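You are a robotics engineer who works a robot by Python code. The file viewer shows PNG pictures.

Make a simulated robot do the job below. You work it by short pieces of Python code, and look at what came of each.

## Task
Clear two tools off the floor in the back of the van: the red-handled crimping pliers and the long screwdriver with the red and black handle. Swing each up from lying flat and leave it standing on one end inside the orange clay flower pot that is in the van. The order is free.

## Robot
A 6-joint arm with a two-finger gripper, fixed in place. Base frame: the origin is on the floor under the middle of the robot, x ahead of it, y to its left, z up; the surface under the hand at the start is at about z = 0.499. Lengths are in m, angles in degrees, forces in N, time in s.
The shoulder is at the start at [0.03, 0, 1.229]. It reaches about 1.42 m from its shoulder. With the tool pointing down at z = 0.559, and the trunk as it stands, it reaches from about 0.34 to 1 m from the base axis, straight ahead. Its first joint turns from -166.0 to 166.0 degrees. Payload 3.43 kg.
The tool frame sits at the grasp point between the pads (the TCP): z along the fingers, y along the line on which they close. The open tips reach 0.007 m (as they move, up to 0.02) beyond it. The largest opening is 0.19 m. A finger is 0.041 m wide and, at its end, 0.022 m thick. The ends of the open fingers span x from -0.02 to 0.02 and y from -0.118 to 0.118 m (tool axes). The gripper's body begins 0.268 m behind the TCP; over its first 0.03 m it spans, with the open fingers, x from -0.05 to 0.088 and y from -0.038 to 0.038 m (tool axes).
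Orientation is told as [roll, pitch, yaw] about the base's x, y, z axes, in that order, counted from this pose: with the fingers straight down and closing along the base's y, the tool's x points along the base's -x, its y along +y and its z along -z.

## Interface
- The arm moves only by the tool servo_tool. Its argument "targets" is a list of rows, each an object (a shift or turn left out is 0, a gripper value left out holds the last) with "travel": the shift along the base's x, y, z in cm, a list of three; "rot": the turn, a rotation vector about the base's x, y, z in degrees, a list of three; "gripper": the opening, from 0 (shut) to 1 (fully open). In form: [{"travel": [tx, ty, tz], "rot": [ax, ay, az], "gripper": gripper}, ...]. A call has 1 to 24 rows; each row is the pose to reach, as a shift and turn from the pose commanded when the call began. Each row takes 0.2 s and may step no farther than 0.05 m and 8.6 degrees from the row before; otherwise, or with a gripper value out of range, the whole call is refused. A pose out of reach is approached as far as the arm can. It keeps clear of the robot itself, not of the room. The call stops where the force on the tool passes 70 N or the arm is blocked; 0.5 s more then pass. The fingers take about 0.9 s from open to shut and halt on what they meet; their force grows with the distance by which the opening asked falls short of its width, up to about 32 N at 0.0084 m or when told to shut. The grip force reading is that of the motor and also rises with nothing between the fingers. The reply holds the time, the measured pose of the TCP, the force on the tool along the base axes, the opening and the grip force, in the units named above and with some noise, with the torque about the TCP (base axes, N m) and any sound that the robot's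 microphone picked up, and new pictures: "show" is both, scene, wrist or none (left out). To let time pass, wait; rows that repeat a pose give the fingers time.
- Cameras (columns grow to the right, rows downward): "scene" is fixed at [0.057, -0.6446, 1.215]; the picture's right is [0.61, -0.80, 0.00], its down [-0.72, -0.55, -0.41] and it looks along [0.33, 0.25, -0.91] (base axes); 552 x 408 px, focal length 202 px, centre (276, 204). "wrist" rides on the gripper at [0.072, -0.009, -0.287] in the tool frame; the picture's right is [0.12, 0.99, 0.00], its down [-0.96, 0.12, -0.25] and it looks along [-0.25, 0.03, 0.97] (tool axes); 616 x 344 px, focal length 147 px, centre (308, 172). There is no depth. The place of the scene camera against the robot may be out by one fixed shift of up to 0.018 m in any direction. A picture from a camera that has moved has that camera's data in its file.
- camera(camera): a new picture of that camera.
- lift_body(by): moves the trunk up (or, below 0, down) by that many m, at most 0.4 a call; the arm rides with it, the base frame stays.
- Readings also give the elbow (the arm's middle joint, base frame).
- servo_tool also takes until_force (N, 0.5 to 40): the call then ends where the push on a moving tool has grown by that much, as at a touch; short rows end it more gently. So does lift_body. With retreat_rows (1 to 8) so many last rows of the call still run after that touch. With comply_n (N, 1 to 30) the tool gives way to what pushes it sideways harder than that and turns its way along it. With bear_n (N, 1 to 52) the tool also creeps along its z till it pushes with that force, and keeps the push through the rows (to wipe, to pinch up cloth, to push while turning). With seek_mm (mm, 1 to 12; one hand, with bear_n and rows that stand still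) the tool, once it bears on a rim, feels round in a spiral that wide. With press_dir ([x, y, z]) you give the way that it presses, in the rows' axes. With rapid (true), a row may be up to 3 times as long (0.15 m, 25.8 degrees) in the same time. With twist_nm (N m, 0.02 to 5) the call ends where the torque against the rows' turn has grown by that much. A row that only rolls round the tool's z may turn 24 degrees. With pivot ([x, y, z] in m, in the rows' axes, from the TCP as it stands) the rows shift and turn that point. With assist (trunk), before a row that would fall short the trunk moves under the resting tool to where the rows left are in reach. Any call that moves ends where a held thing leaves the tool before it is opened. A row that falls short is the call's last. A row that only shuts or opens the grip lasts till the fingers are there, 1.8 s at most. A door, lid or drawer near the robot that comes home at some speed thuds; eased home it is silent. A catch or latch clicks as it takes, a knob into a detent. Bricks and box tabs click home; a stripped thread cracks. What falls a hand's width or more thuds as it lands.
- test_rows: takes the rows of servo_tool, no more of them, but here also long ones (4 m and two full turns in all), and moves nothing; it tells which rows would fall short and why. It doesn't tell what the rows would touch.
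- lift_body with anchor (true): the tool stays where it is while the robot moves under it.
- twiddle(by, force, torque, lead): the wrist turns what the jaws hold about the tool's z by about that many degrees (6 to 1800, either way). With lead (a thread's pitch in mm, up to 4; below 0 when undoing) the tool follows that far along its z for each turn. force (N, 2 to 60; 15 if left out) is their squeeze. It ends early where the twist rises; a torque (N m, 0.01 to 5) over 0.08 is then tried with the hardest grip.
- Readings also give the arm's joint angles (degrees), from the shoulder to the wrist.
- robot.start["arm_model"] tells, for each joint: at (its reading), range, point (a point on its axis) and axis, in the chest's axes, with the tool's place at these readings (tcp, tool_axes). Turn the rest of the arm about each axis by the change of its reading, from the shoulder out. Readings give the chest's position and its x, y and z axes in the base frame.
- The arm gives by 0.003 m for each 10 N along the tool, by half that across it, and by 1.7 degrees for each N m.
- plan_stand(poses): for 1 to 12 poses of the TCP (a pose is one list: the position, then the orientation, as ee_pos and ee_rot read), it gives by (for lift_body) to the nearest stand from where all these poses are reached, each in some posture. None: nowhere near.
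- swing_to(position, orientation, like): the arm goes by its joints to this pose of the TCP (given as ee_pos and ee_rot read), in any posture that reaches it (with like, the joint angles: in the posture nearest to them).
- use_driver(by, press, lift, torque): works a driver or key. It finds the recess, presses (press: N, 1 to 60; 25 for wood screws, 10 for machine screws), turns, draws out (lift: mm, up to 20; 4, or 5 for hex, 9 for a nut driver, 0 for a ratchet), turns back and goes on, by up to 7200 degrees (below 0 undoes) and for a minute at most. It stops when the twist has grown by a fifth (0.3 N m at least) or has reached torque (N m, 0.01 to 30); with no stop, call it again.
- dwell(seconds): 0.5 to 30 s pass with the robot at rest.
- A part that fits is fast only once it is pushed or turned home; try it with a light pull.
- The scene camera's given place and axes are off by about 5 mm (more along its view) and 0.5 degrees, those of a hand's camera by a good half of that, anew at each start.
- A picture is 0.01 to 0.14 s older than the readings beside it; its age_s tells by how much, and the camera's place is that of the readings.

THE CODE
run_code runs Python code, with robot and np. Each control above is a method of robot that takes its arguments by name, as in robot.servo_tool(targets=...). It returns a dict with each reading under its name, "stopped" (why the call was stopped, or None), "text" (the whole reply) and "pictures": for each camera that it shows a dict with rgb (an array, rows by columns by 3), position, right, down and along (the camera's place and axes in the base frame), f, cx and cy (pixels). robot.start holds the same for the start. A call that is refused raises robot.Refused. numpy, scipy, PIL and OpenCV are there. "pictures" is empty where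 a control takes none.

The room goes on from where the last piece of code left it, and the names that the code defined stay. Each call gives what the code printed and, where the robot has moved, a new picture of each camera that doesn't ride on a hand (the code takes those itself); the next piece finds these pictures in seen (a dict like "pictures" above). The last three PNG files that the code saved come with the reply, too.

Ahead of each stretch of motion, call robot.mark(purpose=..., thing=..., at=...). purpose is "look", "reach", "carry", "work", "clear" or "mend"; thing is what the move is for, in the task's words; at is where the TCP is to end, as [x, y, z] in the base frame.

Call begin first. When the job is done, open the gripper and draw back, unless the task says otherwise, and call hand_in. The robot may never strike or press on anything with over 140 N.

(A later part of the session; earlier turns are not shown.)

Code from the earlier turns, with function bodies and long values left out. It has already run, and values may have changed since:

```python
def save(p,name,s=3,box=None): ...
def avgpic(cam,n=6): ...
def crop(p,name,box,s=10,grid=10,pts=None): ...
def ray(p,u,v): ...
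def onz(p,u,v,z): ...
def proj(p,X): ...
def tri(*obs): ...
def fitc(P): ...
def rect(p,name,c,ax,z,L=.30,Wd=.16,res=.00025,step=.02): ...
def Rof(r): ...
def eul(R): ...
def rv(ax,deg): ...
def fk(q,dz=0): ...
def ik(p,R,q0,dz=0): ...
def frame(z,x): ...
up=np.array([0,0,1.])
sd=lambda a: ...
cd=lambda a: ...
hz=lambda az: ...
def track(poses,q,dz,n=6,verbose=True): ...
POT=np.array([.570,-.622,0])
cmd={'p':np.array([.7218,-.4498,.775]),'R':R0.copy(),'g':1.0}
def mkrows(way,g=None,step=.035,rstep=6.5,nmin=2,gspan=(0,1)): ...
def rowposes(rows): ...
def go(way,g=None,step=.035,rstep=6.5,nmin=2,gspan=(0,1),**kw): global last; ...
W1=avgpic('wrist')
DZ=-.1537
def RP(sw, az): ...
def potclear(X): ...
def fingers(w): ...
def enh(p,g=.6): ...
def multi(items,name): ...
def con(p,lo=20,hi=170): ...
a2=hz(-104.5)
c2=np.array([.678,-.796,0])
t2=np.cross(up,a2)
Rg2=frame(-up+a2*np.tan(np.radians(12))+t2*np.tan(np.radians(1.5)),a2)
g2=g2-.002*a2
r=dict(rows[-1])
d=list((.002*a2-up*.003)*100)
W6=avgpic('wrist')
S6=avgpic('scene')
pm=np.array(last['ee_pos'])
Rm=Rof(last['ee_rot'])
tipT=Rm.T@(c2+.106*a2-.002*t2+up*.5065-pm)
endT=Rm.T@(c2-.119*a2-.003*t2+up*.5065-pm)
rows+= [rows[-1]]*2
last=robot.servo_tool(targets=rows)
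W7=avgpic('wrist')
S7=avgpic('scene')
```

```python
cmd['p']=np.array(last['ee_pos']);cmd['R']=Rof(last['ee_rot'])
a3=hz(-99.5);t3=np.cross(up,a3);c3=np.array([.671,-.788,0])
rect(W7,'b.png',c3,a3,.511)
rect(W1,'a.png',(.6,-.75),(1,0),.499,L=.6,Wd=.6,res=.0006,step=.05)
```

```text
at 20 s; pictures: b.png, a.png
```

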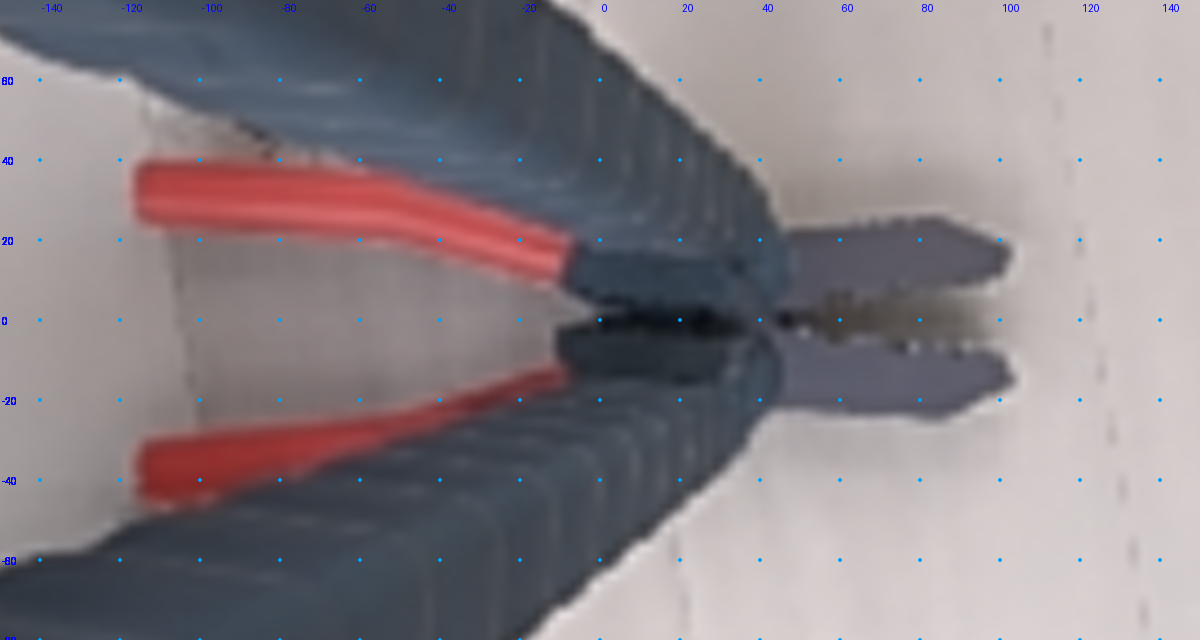

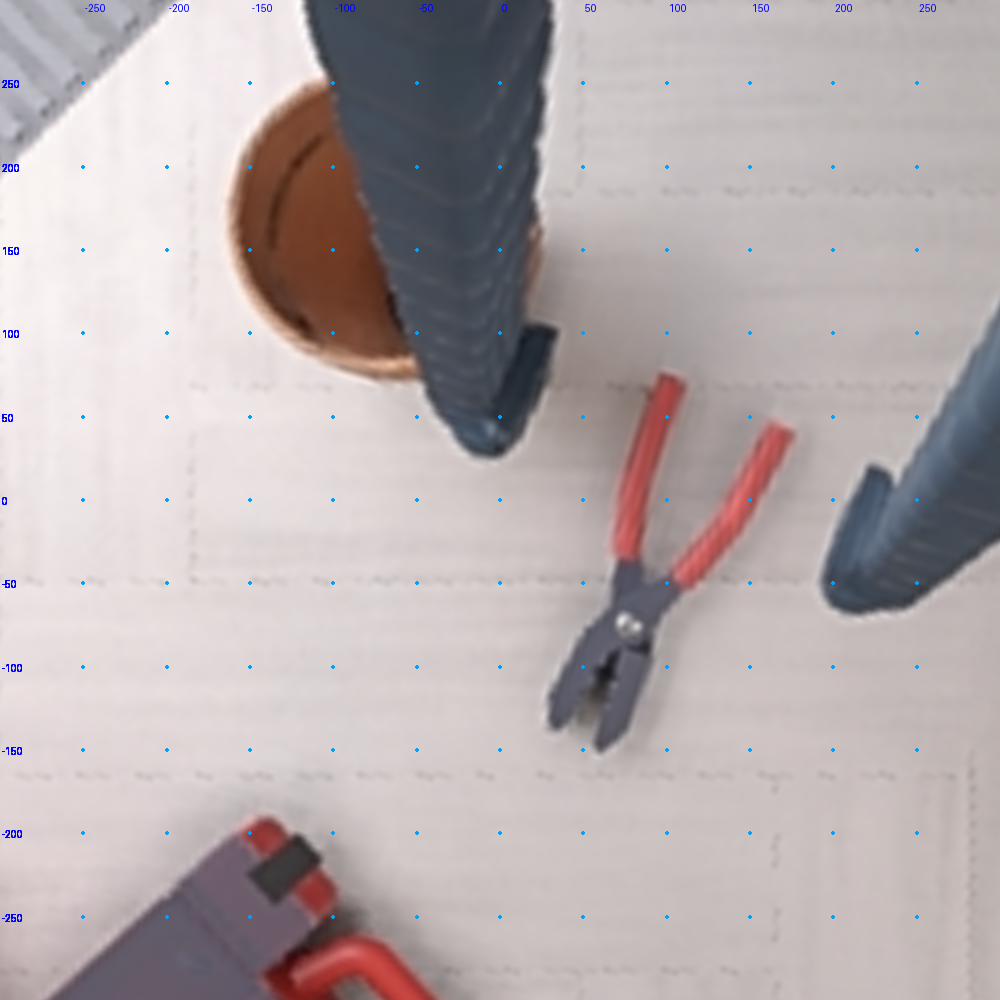

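```python
a4=hz(-98.5);t4=np.cross(up,a4)
g4=c3+.0465*a3+.001*t3+up*.5235
Rg4=frame(-up+a4*np.tan(np.radians(12))+t4*np.tan(np.radians(1.5)),a4)
way=[(g4+up*.02,Rg4),(g4,Rg4)]
tr=robot.test_rows(targets=mkrows(way,.36))['text'];print(tr)
if 'every row' in tr:
    robot.mark(purpose='mend',thing='red-handled crimping pliers',at=g4.tolist())
    go(way,.36,step=.009,gspan=(0,.35))
    if not last['stopped'] and abs(last['contact_force'][2])<5:
        last=robot.servo_tool(targets=[{'gripper':.27},{'gripper':.23},{'gripper':.205},{'gripper':.205}]);print(last['text']);cmd['g']=.205
W8=avgpic('wrist');rect(W8,'b.png',c3,a3,.511)
```

```text
every row is in reach
7 rows
 time_s: 21.7
ee_pos: [0.6652, -0.8341, 0.5248]
ee_rot: [-1.6, 11.9, 80.9]
contact_force: [0.0, -0.3, 0.1]
moment: [0.01, 0.05, 0.04]
gripper_width: 0.0681
finger_force: 0.2
joint angles: [49.6, 85.8, 0.0, 28.9, -9.6, 56.6, -126.0]
elbow: [0.3981, -0.4375, 1.0717]
joints allow a turn about the tool's z of: [290.0, -40.0]
trunk travel left (down, up): [-0.052, 0.388]
chest position: [0.001, 0.0007, 1.074]
chest axes: [[1.0, 0.0, -0.0009], [0.0, 1.0, 0.0001], [0.0009, -0.0001, 1.0]]
time_s: 23.2
ee_pos: [0.6642, -0.8329, 0.523]
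ee_rot: [-1.5, 12.0, 81.0]
contact_force: [0.2, -0.1, -0.3]
mean force: [-0.22, 0.06, 0.16]
moment: [-0.05, -0.02, 0.03]
gripper_width: 0.0425
finger_force: 12.1
joint angles: [49.6, 86.0, 0.0, 28.6, -9.6, 56.7, -126.0]
elbow: [0.4003, -0.4366, 1.0666]
joints allow a turn about the tool's z of: [290.0, -40.0]
trunk travel left (down, up): [-0.052, 0.388]
chest position: [0.0009, 0.0008, 1.074]
chest axes: [[1.0, 0.0, -0.0009], [0.0, 1.0, 0.0001], [0.0009, -0.0001, 1.0]]
at 23 s; pictures: scene, b.png
```

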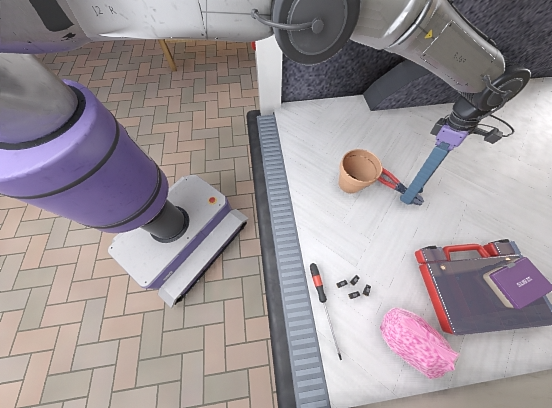

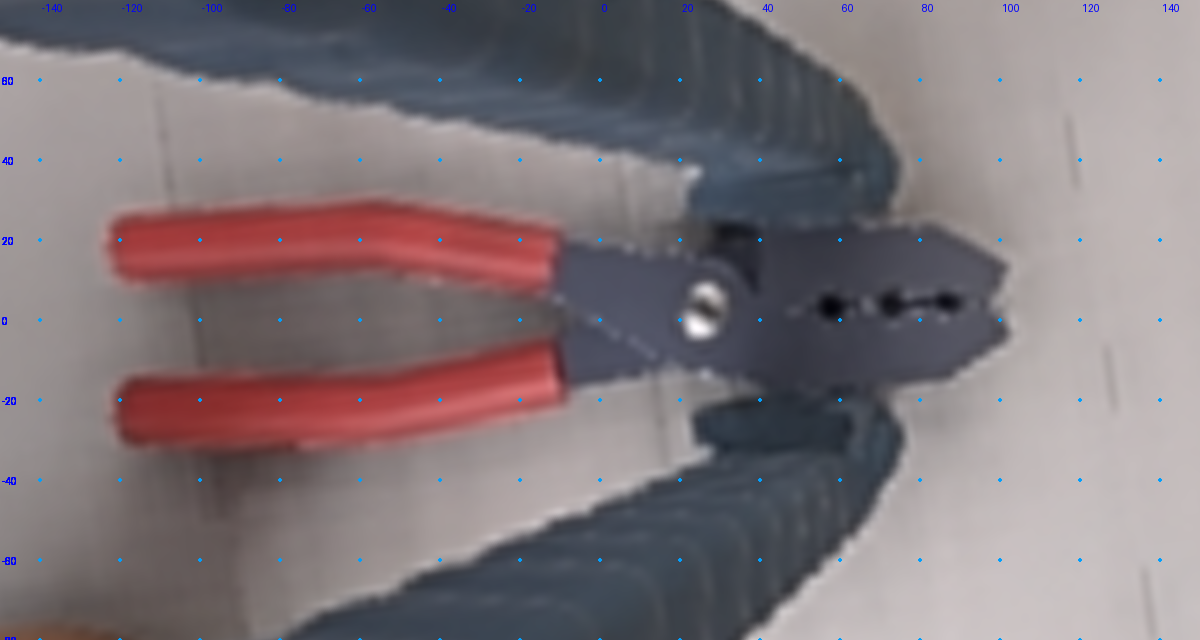

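```python
g5=np.array([.676,-.730,.5205]);Rg5=frame(-up,a4)
way=[(g5,Rg5)]
tr=robot.test_rows(targets=mkrows(way,step=.012))['text'];print(tr)
if 'every row' in tr:
    robot.mark(purpose='mend',thing='red-handled crimping pliers',at=g5.tolist())
    go(way,step=.012)
W9=avgpic('wrist');S9=avgpic('scene');c5=g5-.05*a4;rect(W9,'b.png',c5,a4,.511);crop(S9,'c.png',(330,110,450,220),10)
```

```text
every row is in reach
10 rows
 time_s: 25.6
ee_pos: [0.6773, -0.7334, 0.53]
ee_rot: [-0.9, 0.8, 81.4]
contact_force: [0.9, -6.5, 14.3]
moment: [-0.33, -0.35, -0.15]
gripper_width: 0.0393
finger_force: 0.6
joint angles: [48.6, 81.7, 0.0, 36.9, 0.0, 60.1, -130.1]
elbow: [0.4059, -0.4276, 1.1121]
joints allow a turn about the tool's z of: [300.0, -40.0]
trunk travel left (down, up): [-0.052, 0.388]
chest position: [0.0009, 0.0001, 1.0737]
chest axes: [[1.0, 0.0, -0.0002], [0.0, 1.0, -0.0002], [0.0002, 0.0002, 1.0]]
at 26 s; pictures: scene, b.png, c.png
```

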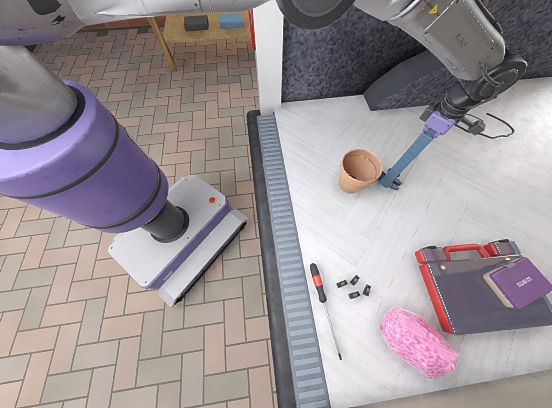

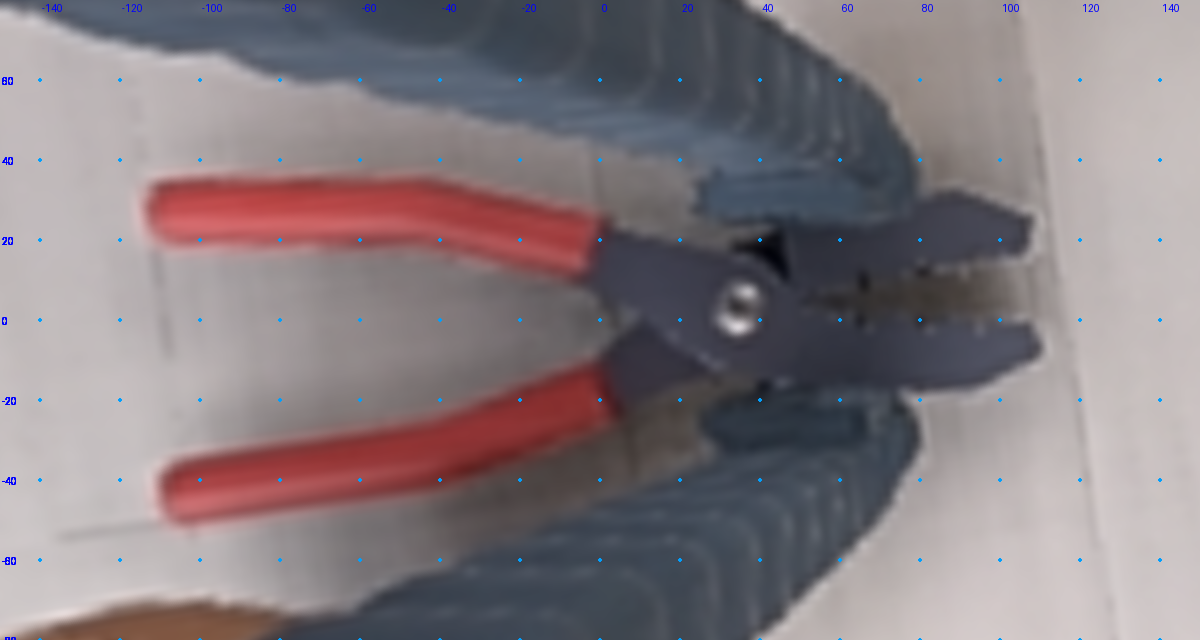

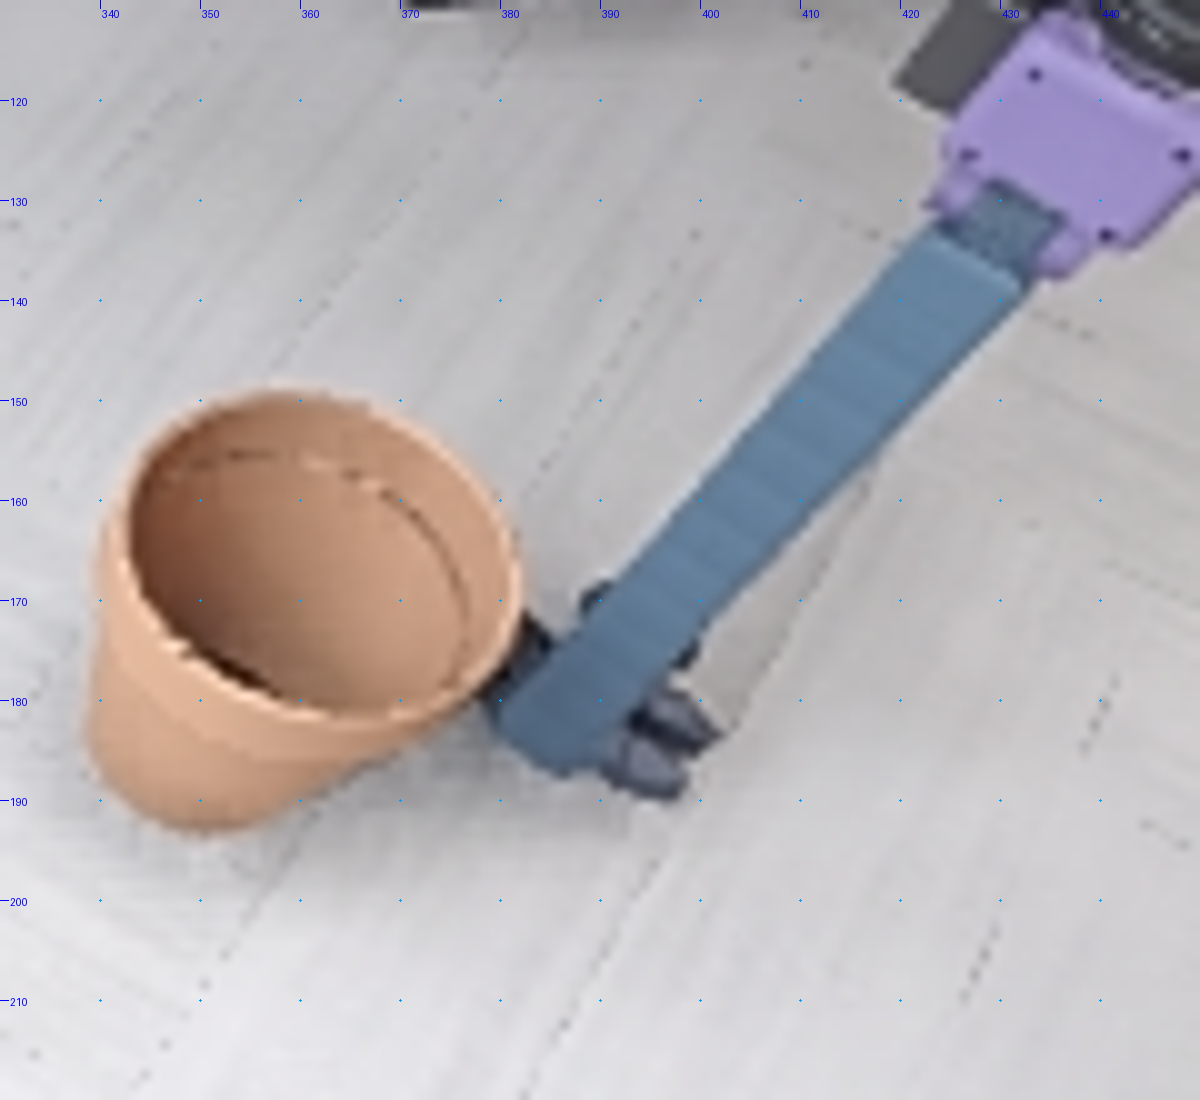

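```python
cmd['p']=g5.copy();cmd['R']=Rg5
robot.mark(purpose='mend',thing='red-handled crimping pliers',at=[.679,-.737,.519])
d=[.2,-.35,1.2]
last=robot.servo_tool(targets=[{'travel':[.1,-.2,.7]},{'travel':d,'gripper':.25},{'travel':d,'gripper':.35}]);print(last['text']);cmd['p']=g5+np.array(d)/100;cmd['g']=.35
W9=avgpic('wrist');rect(W9,'b.png',c5,a4,.510)
```

```text
time_s: 27.2
ee_pos: [0.6773, -0.7329, 0.532]
ee_rot: [0.0, -0.2, 81.4]
contact_force: [-0.3, 0.3, -0.5]
moment: [0.0, 0.01, -0.02]
gripper_width: 0.066
finger_force: 0.2
joint angles: [48.7, 83.2, 0.0, 32.8, 0.2, 64.0, -130.2]
elbow: [0.4072, -0.427, 1.0971]
joints allow a turn about the tool's z of: [300.0, -40.0]
trunk travel left (down, up): [-0.052, 0.388]
chest position: [0.0015, 0.001, 1.0736]
chest axes: [[1.0, 0.0, -0.001], [0.0, 1.0, 0.0002], [0.001, -0.0002, 1.0]]
at 27 s; pictures: scene, b.png
```

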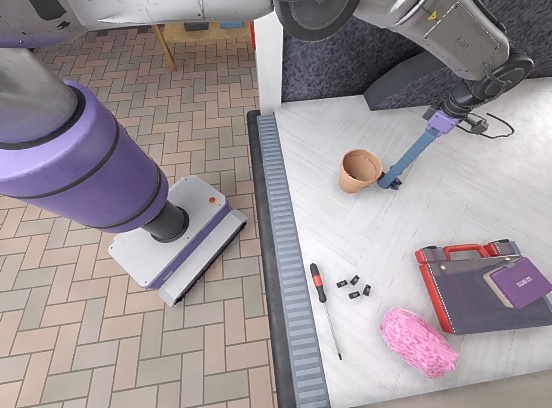

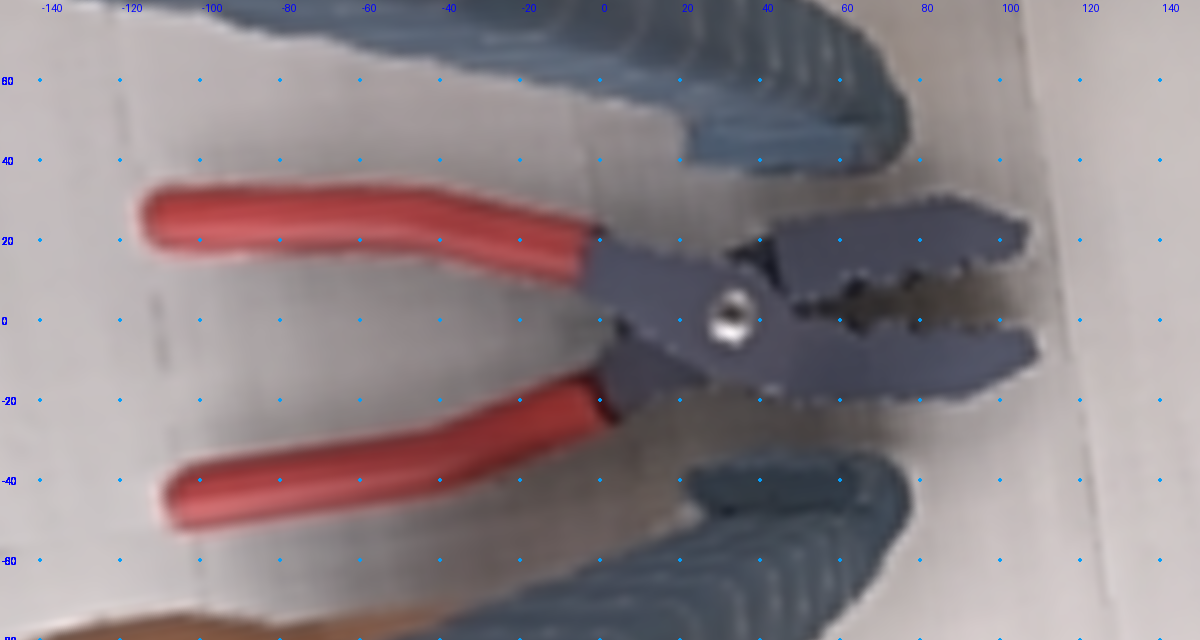

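```python
a6=hz(-94.1);t6=np.cross(up,a6)
g6=c5+.0495*a4+.003*t4;g6[2]=.5175;Rg6=frame(-up,a6)
robot.mark(purpose='mend',thing='red-handled crimping pliers',at=g6.tolist())
rows=mkrows([(g6,Rg6)],.32,step=.005,rstep=2);rows+=[rows[-1]]*2
last=robot.servo_tool(targets=rows);print(last['text']);cmd['p']=g6.copy();cmd['R']=Rg6;cmd['g']=.32
if 1.5<last['mean force'][2]<10:
    last=robot.servo_tool(targets=[{'gripper':.26},{'gripper':.22},{'gripper':.19},{'gripper':0.0},{'gripper':0.0}]);print(last['text']);cmd['g']=0
W10=avgpic('wrist');c6=g6-.05*a6;rect(W10,'b.png',c6,a6,.510)
```

```text
time_s: 28.7
ee_pos: [0.6778, -0.7299, 0.5193]
ee_rot: [0.0, 0.2, 85.8]
contact_force: [0.8, -0.9, 3.8]
mean force: [1.09, -0.59, 3.78]
moment: [0.02, 0.12, -0.04]
gripper_width: 0.0599
finger_force: 0.1
joint angles: [48.4, 83.7, 0.0, 33.7, -0.1, 62.4, -134.1]
elbow: [0.411, -0.4278, 1.0904]
joints allow a turn about the tool's z of: [300.0, -30.0]
trunk travel left (down, up): [-0.052, 0.388]
chest position: [0.0012, 0.0011, 1.0736]
chest axes: [[1.0, 0.0, -0.0008], [0.0, 1.0, 0.0], [0.0008, 0.0, 1.0]]
time_s: 31.0
ee_pos: [0.6779, -0.7299, 0.5197]
ee_rot: [0.0, 0.1, 85.8]
contact_force: [-1.1, -0.7, 5.8]
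mean force: [0.72, -0.22, 5.26]
moment: [0.07, 0.02, -0.07]
gripper_width: 0.042
finger_force: 31.3
joint angles: [48.4, 83.9, 0.0, 33.0, 0.0, 63.0, -134.2]
elbow: [0.4087, -0.4279, 1.091]
joints allow a turn about the tool's z of: [300.0, -30.0]
trunk travel left (down, up): [-0.052, 0.388]
chest position: [0.0011, 0.0012, 1.0736]
chest axes: [[1.0, 0.0, -0.0006], [0.0, 1.0, -0.0001], [0.0006, 0.0001, 1.0]]
heard: thud
at 31 s; pictures: scene, b.png
```

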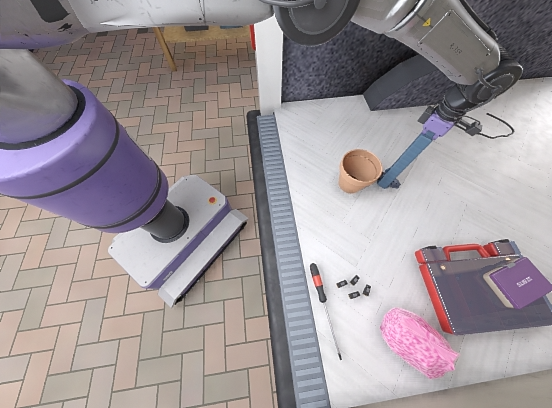

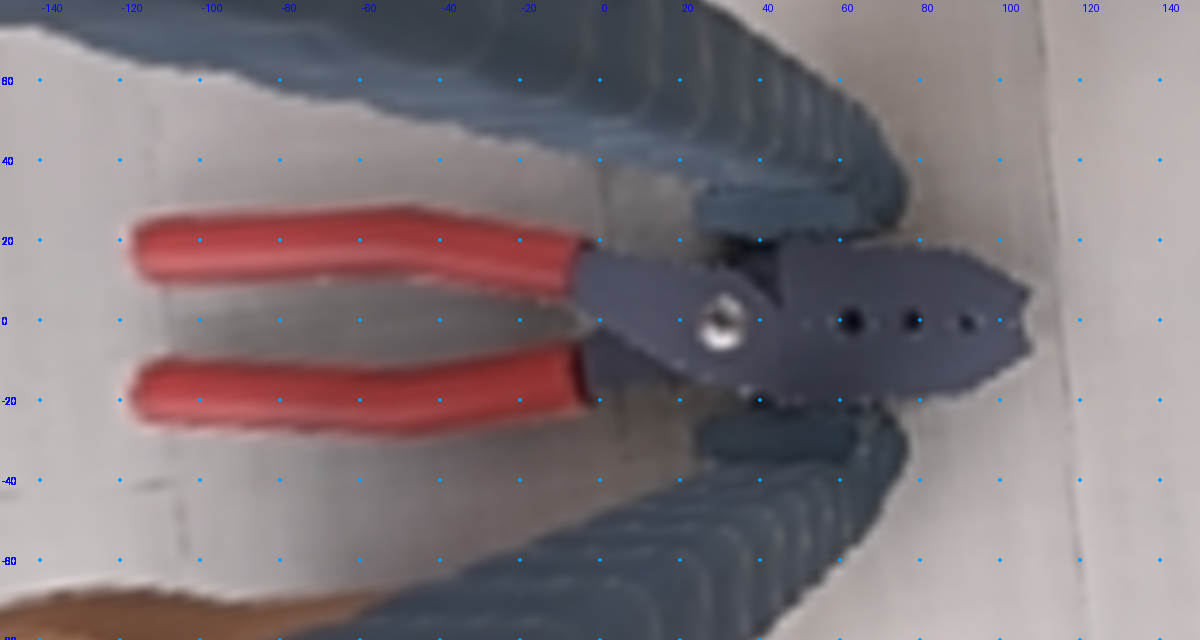

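```python
pm=np.array(last['ee_pos']);Rm=Rof(last['ee_rot'])
tipT=np.array([.053,0,.0135]);endT=np.array([-.171,0,.0132])
robot.mark(purpose='carry',thing='red-handled crimping pliers',at=(POT+hz(-95)*.06+up*.675).tolist())
pl=cmd['p']+np.array([0,0,.027])
rows=mkrows([(pl,Rg6)],step=.008);rows+= [rows[-1]]*3
last=robot.servo_tool(targets=rows);print(last['text']);cmd['p']=pl if not last['stopped'] else np.array(last['ee_pos'])
W11=avgpic('wrist');S11=avgpic('scene');multi([(W10,(270,125,340,255),7),(W11,(270,125,340,255),7)],'a.png');crop(S11,'c.png',(330,110,450,220),10,pts=proj(S11,np.array(last['ee_pos'])+np.array([tipT,endT])@cmd['R'].T))
```

```text
time_s: 32.7
ee_pos: [0.6794, -0.7285, 0.5444]
ee_rot: [0.1, 0.1, 85.8]
contact_force: [-0.7, -0.8, -2.1]
mean force: [-0.33, 0.05, -1.61]
moment: [-0.04, -0.02, 0.04]
gripper_width: 0.042
finger_force: 31.2
joint angles: [48.3, 81.6, 0.0, 35.2, -0.1, 63.2, -134.1]
elbow: [0.4091, -0.4234, 1.1144]
joints allow a turn about the tool's z of: [300.0, -30.0]
trunk travel left (down, up): [-0.052, 0.388]
chest position: [0.0015, 0.001, 1.0736]
chest axes: [[1.0, 0.0, -0.001], [0.0, 1.0, 0.0002], [0.001, -0.0002, 1.0]]
at 33 s; pictures: scene, t.png, a.png, c.png
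```

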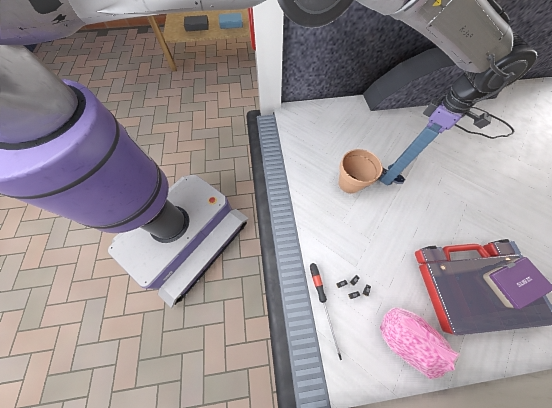

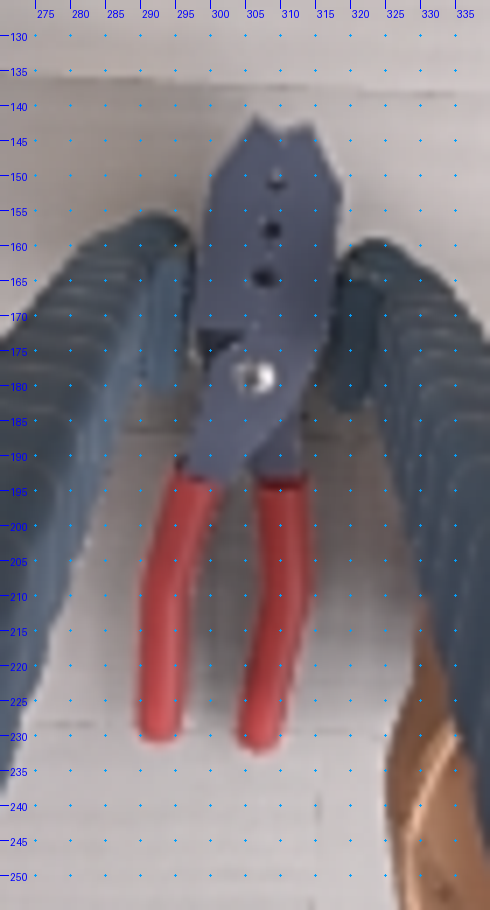

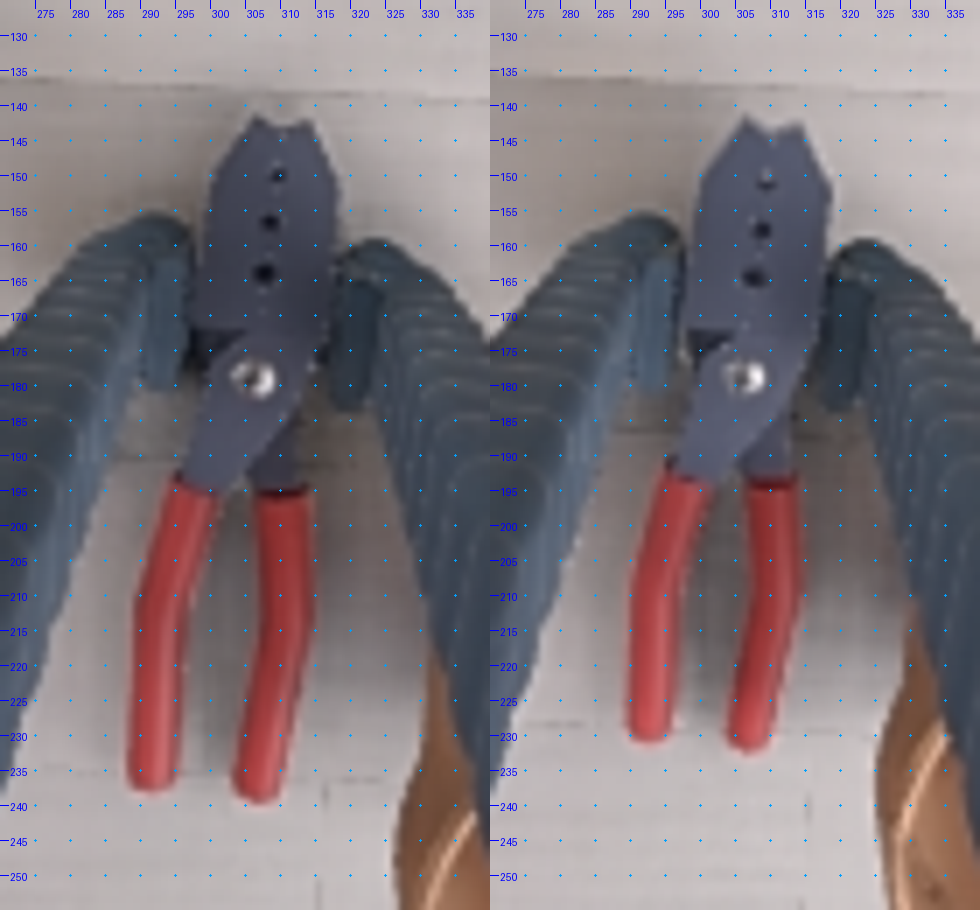

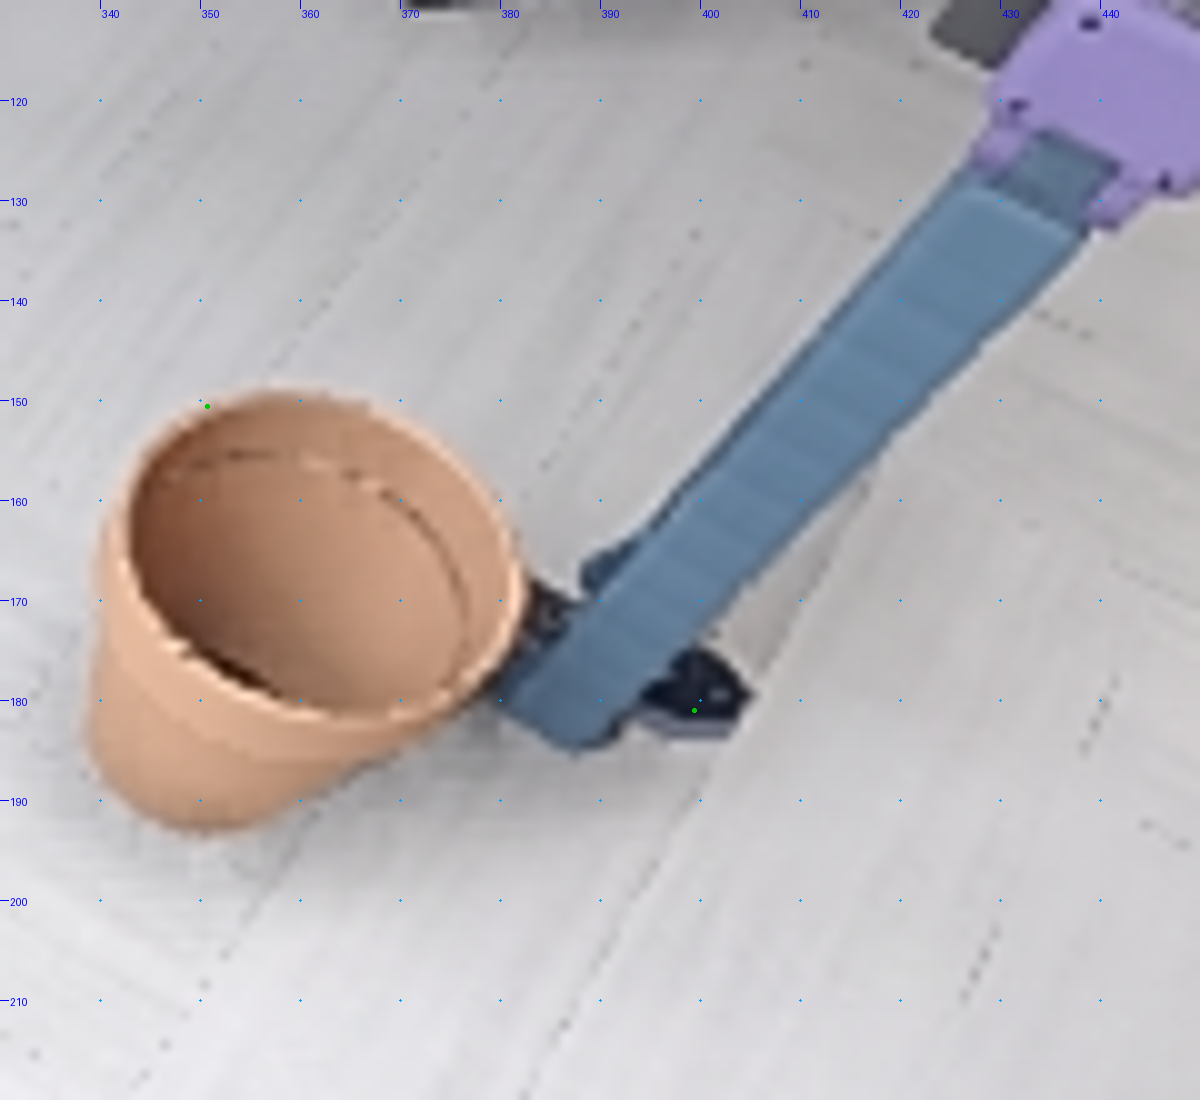

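```python
def RH(gam,az):
    d=hz(az);return frame(-up*cd(gam)+d*sd(gam),d*cd(gam)+up*sd(gam))
gp0=cmd['p']+cmd['R'][:,2]*.010
way=[]
for f in np.linspace(0,1,7)[1:]:
    be=9+f*73;gam=f*68;R=RH(gam,-94.1)
    gp=gp0-a6*.012*f;gp[2]=.5075+.171*sd(be)
    way.append((gp-R[:,2]*.010,R))
way.append((way[-1][0]+up*.03,RH(71,-92)))
rows=mkrows(way,step=.025,rstep=4.5);q=last['joint angles']
for p,R in rowposes(rows):
    q,e=ik(p,R,q,DZ);w=fk(q,DZ)[2][5];print(p.round(3),np.round(q),'%.4f'%e,'clr %.3f'%potclear(p+fingers(.042)@R.T),'wall %.3f'%((.742-w[0])*.70+(-.1475-w[1])*.71))
tr=robot.test_rows(targets=rows)['text'];print(tr)
if 'every row' in tr: go(way,step=.025,rstep=4.5)
W12=avgpic('wrist');S12=avgpic('scene');save(W12,'a.png',3);crop(S12,'c.png',(320,90,460,220),8)
```

```text
[ 0.679 -0.729  0.551] [  48.   79.    0.   40.   -2.   59. -133.] 0.0000 clr 0.034 wall 0.445
[ 0.679 -0.728  0.565] [  46.   75.    0.   49.   -6.   52. -129.] 0.0000 clr 0.030 wall 0.420
[ 0.679 -0.726  0.577] [  45.   72.    0.   56.  -11.   46. -123.] 0.0000 clr 0.027 wall 0.396
[ 0.679 -0.725  0.59 ] [  43.   69.    0.   62.  -18.   41. -116.] 0.0000 clr 0.025 wall 0.372
[ 0.68  -0.723  0.602] [  42.   67.    0.   67.  -26.   37. -108.] 0.0000 clr 0.024 wall 0.348
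[ 0.68  -0.722  0.613] [ 40.  65.   0.  71. -35.  34. -98.] 0.0000 clr 0.024 wall 0.325
[ 0.68  -0.72   0.624] [ 38.  64.   0.  75. -46.  33. -87.] 0.0000 clr 0.025 wall 0.302
[ 0.68  -0.719  0.634] [ 37.  63.   0.  78. -56.  33. -76.] 0.0000 clr 0.027 wall 0.281
[ 0.68  -0.718  0.643] [ 35.  63.   0.  81. -66.  34. -65.] 0.0000 clr 0.029 wall 0.260
[ 0.68  -0.716  0.652] [ 34.  63.   0.  83. -75.  36. -55.] 0.0000 clr 0.032 wall 0.241
[ 0.68  -0.715  0.659] [ 32.  63.   0.  85. -82.  39. -47.] 0.0000 clr 0.034 wall 0.222
[ 0.68  -0.714  0.665] [ 31.  64.   0.  87. -88.  43. -40.] 0.0000 clr 0.037 wall 0.205
[ 0.68  -0.712  0.671] [ 29.  65.   0.  88. -93.  47. -35.] 0.0000 clr 0.040 wall 0.190
[ 0.68  -0.711  0.675] [ 28.  66.   0.  88. -96.  52. -30.] 0.0000 clr 0.042 wall 0.175
[ 0.68  -0.71   0.677] [ 27.  69.   0.  88. -99.  56. -26.] 0.0000 clr 0.042 wall 0.161
[ 0.681 -0.709  0.679] [  26.   71.    0.   88. -101.   61.  -23.] 0.0000 clr 0.043 wall 0.151
[ 0.681 -0.709  0.695] [  26.   70.    0.   89. -104.   64.  -21.] 0.0000 clr 0.057 wall 0.150
[ 0.681 -0.709  0.711] [  26.   69.    0.   91. -106.   64.  -20.] 0.0000 clr 0.070 wall 0.153
every row is in reach
18 rows
 time_s: 36.7
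ee_pos: [0.6778, -0.7089, 0.7086]
ee_rot: [-0.4, 70.6, 87.8]
contact_force: [-0.2, -0.7, -2.3]
moment: [0.08, -0.01, 0.01]
gripper_width: 0.042
finger_force: 31.2
joint angles: [25.7, 68.7, 0.0, 91.9, -106.3, 63.9, -19.5]
elbow: [0.5227, -0.2389, 1.24]
joints allow a turn about the tool's z of: [190.0, -150.0]
trunk travel left (down, up): [-0.052, 0.388]
chest position: [0.0014, 0.001, 1.0737]
chest axes: [[1.0, 0.0, -0.0009], [0.0, 1.0, 0.0002], [0.0009, -0.0002, 1.0]]
at 37 s; pictures: scene, a.png, c.png
```

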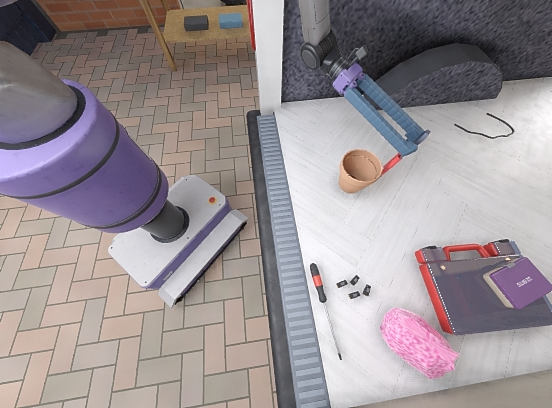

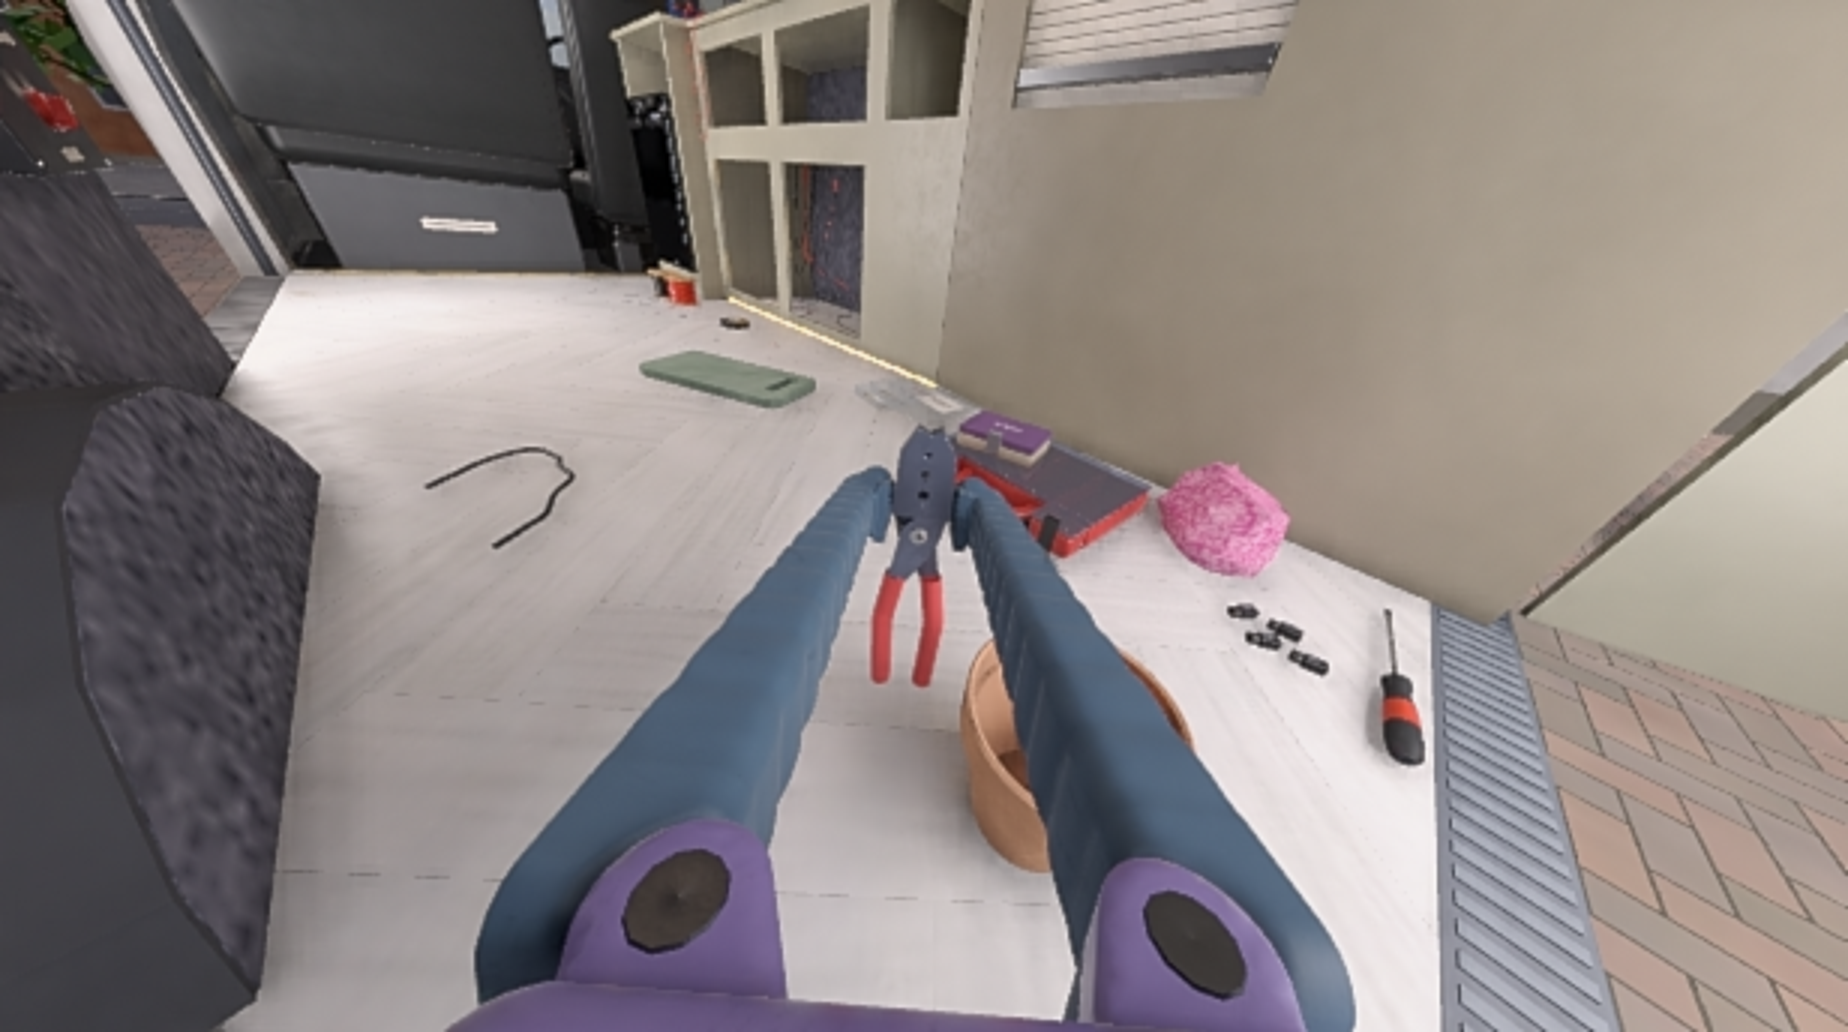

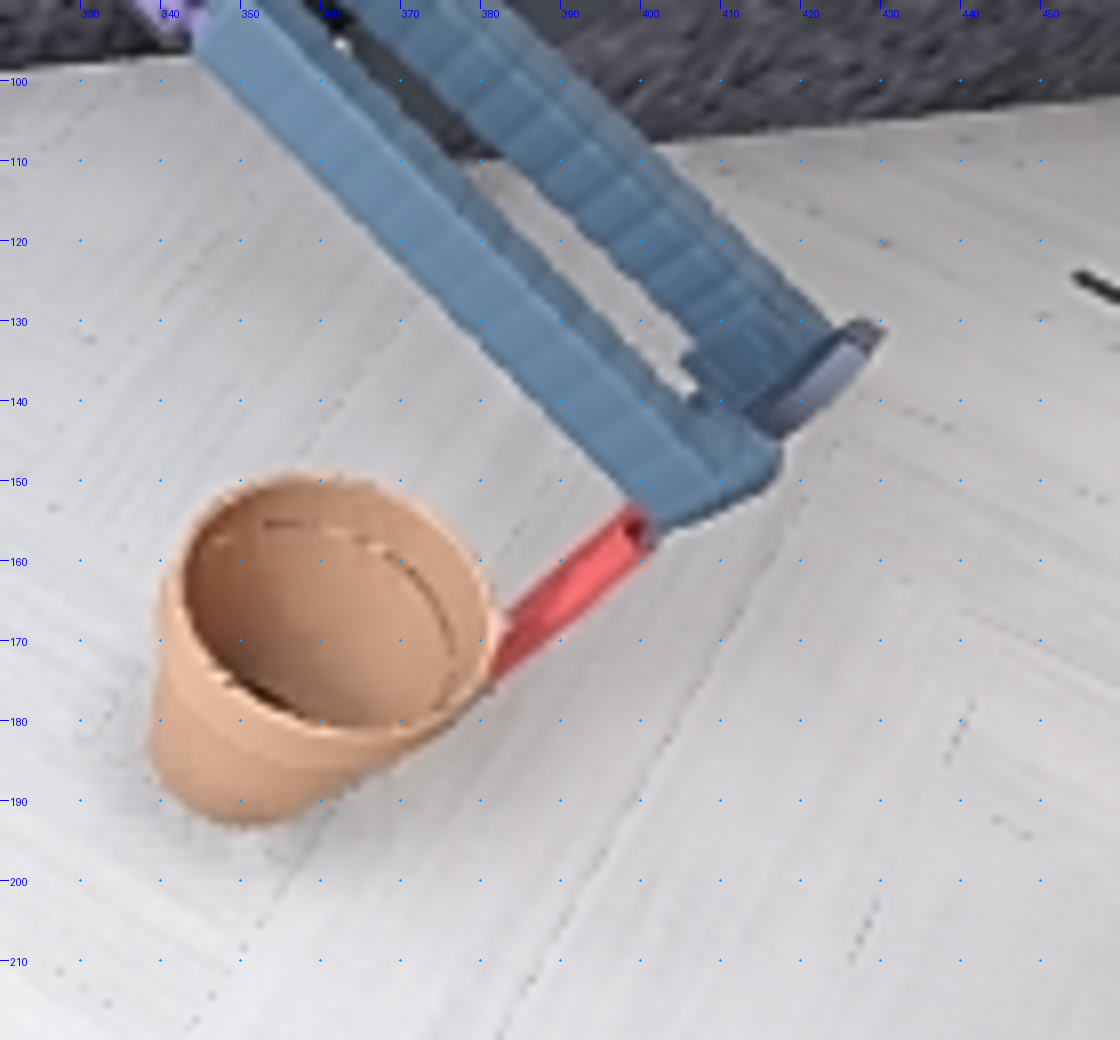

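```python
gT=np.array([0,0,.0135])
def plpts(rel):
    u=np.array([-cd(rel),0,sd(rel)]);return np.array([gT+u*s+[0,y,0] for s in np.linspace(0,.171,18) for y in (-.028,.028)]),gT+u*.171
PL,endT=plpts(12.3)
dP=hz(-80);RhP=RH(71,-80)
pov=POT+dP*.008+up*.655-RhP@endT;print(pov)
way=[(np.array([.672,-.700,.79]),RH(71,-88)),(np.array([.645,-.68,.829]),RH(71,-85)),(pov,RhP)]
rows=mkrows(way,step=.022);q=last['joint angles']
cl=[potclear(p+PL@R.T) for p,R in rowposes(rows)];print(np.round(cl,3))
tr=robot.test_rows(targets=rows)['text'];print(tr)
if 'every row' in tr and min(cl)>.018: go(way,step=.022)
W13=avgpic('wrist');S13=avgpic('scene')
ring=lambda c,r,z,n=24:np.array([[c[0]+r*cd(a),c[1]+r*sd(a),z] for a in np.linspace(0,360,n,endpoint=False)])
pe=np.array(last['ee_pos'])+Rof(last['ee_rot'])@endT
crop(W13,'a.png',(240,130,370,290),7,pts=proj(W13,np.r_[ring(POT,.0715,.627),[pe]]));crop(S13,'c.png',(320,90,460,220),8,pts=proj(S13,np.r_[ring(POT,.0715,.627),[pe]]))
crop(W12,'b.png',(280,190,410,300),8,pts=proj(W12,np.r_[ring(POT,.0715,.627),ring(POT,.045,.499)]))
```

```text
[ 0.5726 -0.637   0.8292]
[0.048 0.045 0.039 0.033 0.024 0.023 0.025 0.03  0.025 0.036 0.046]
every row is in reach
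11 rows
 time_s: 39.4
ee_pos: [0.5691, -0.6361, 0.8296]
ee_rot: [0.2, 70.9, 100.1]
contact_force: [0.0, 0.2, -2.6]
moment: [0.03, -0.05, -0.01]
gripper_width: 0.042
finger_force: 32.1
joint angles: [27.9, 51.5, 0.0, 126.5, -127.2, 69.7, -1.7]
elbow: [0.4465, -0.2223, 1.392]
joints allow a turn about the tool's z of: [170.0, -170.0]
trunk travel left (down, up): [-0.052, 0.388]
chest position: [0.0014, 0.0011, 1.0736]
chest axes: [[1.0, 0.0, -0.0009], [0.0, 1.0, 0.0001], [0.0009, -0.0001, 1.0]]
at 39 s; pictures: scene, a.png, c.png, b.png
```

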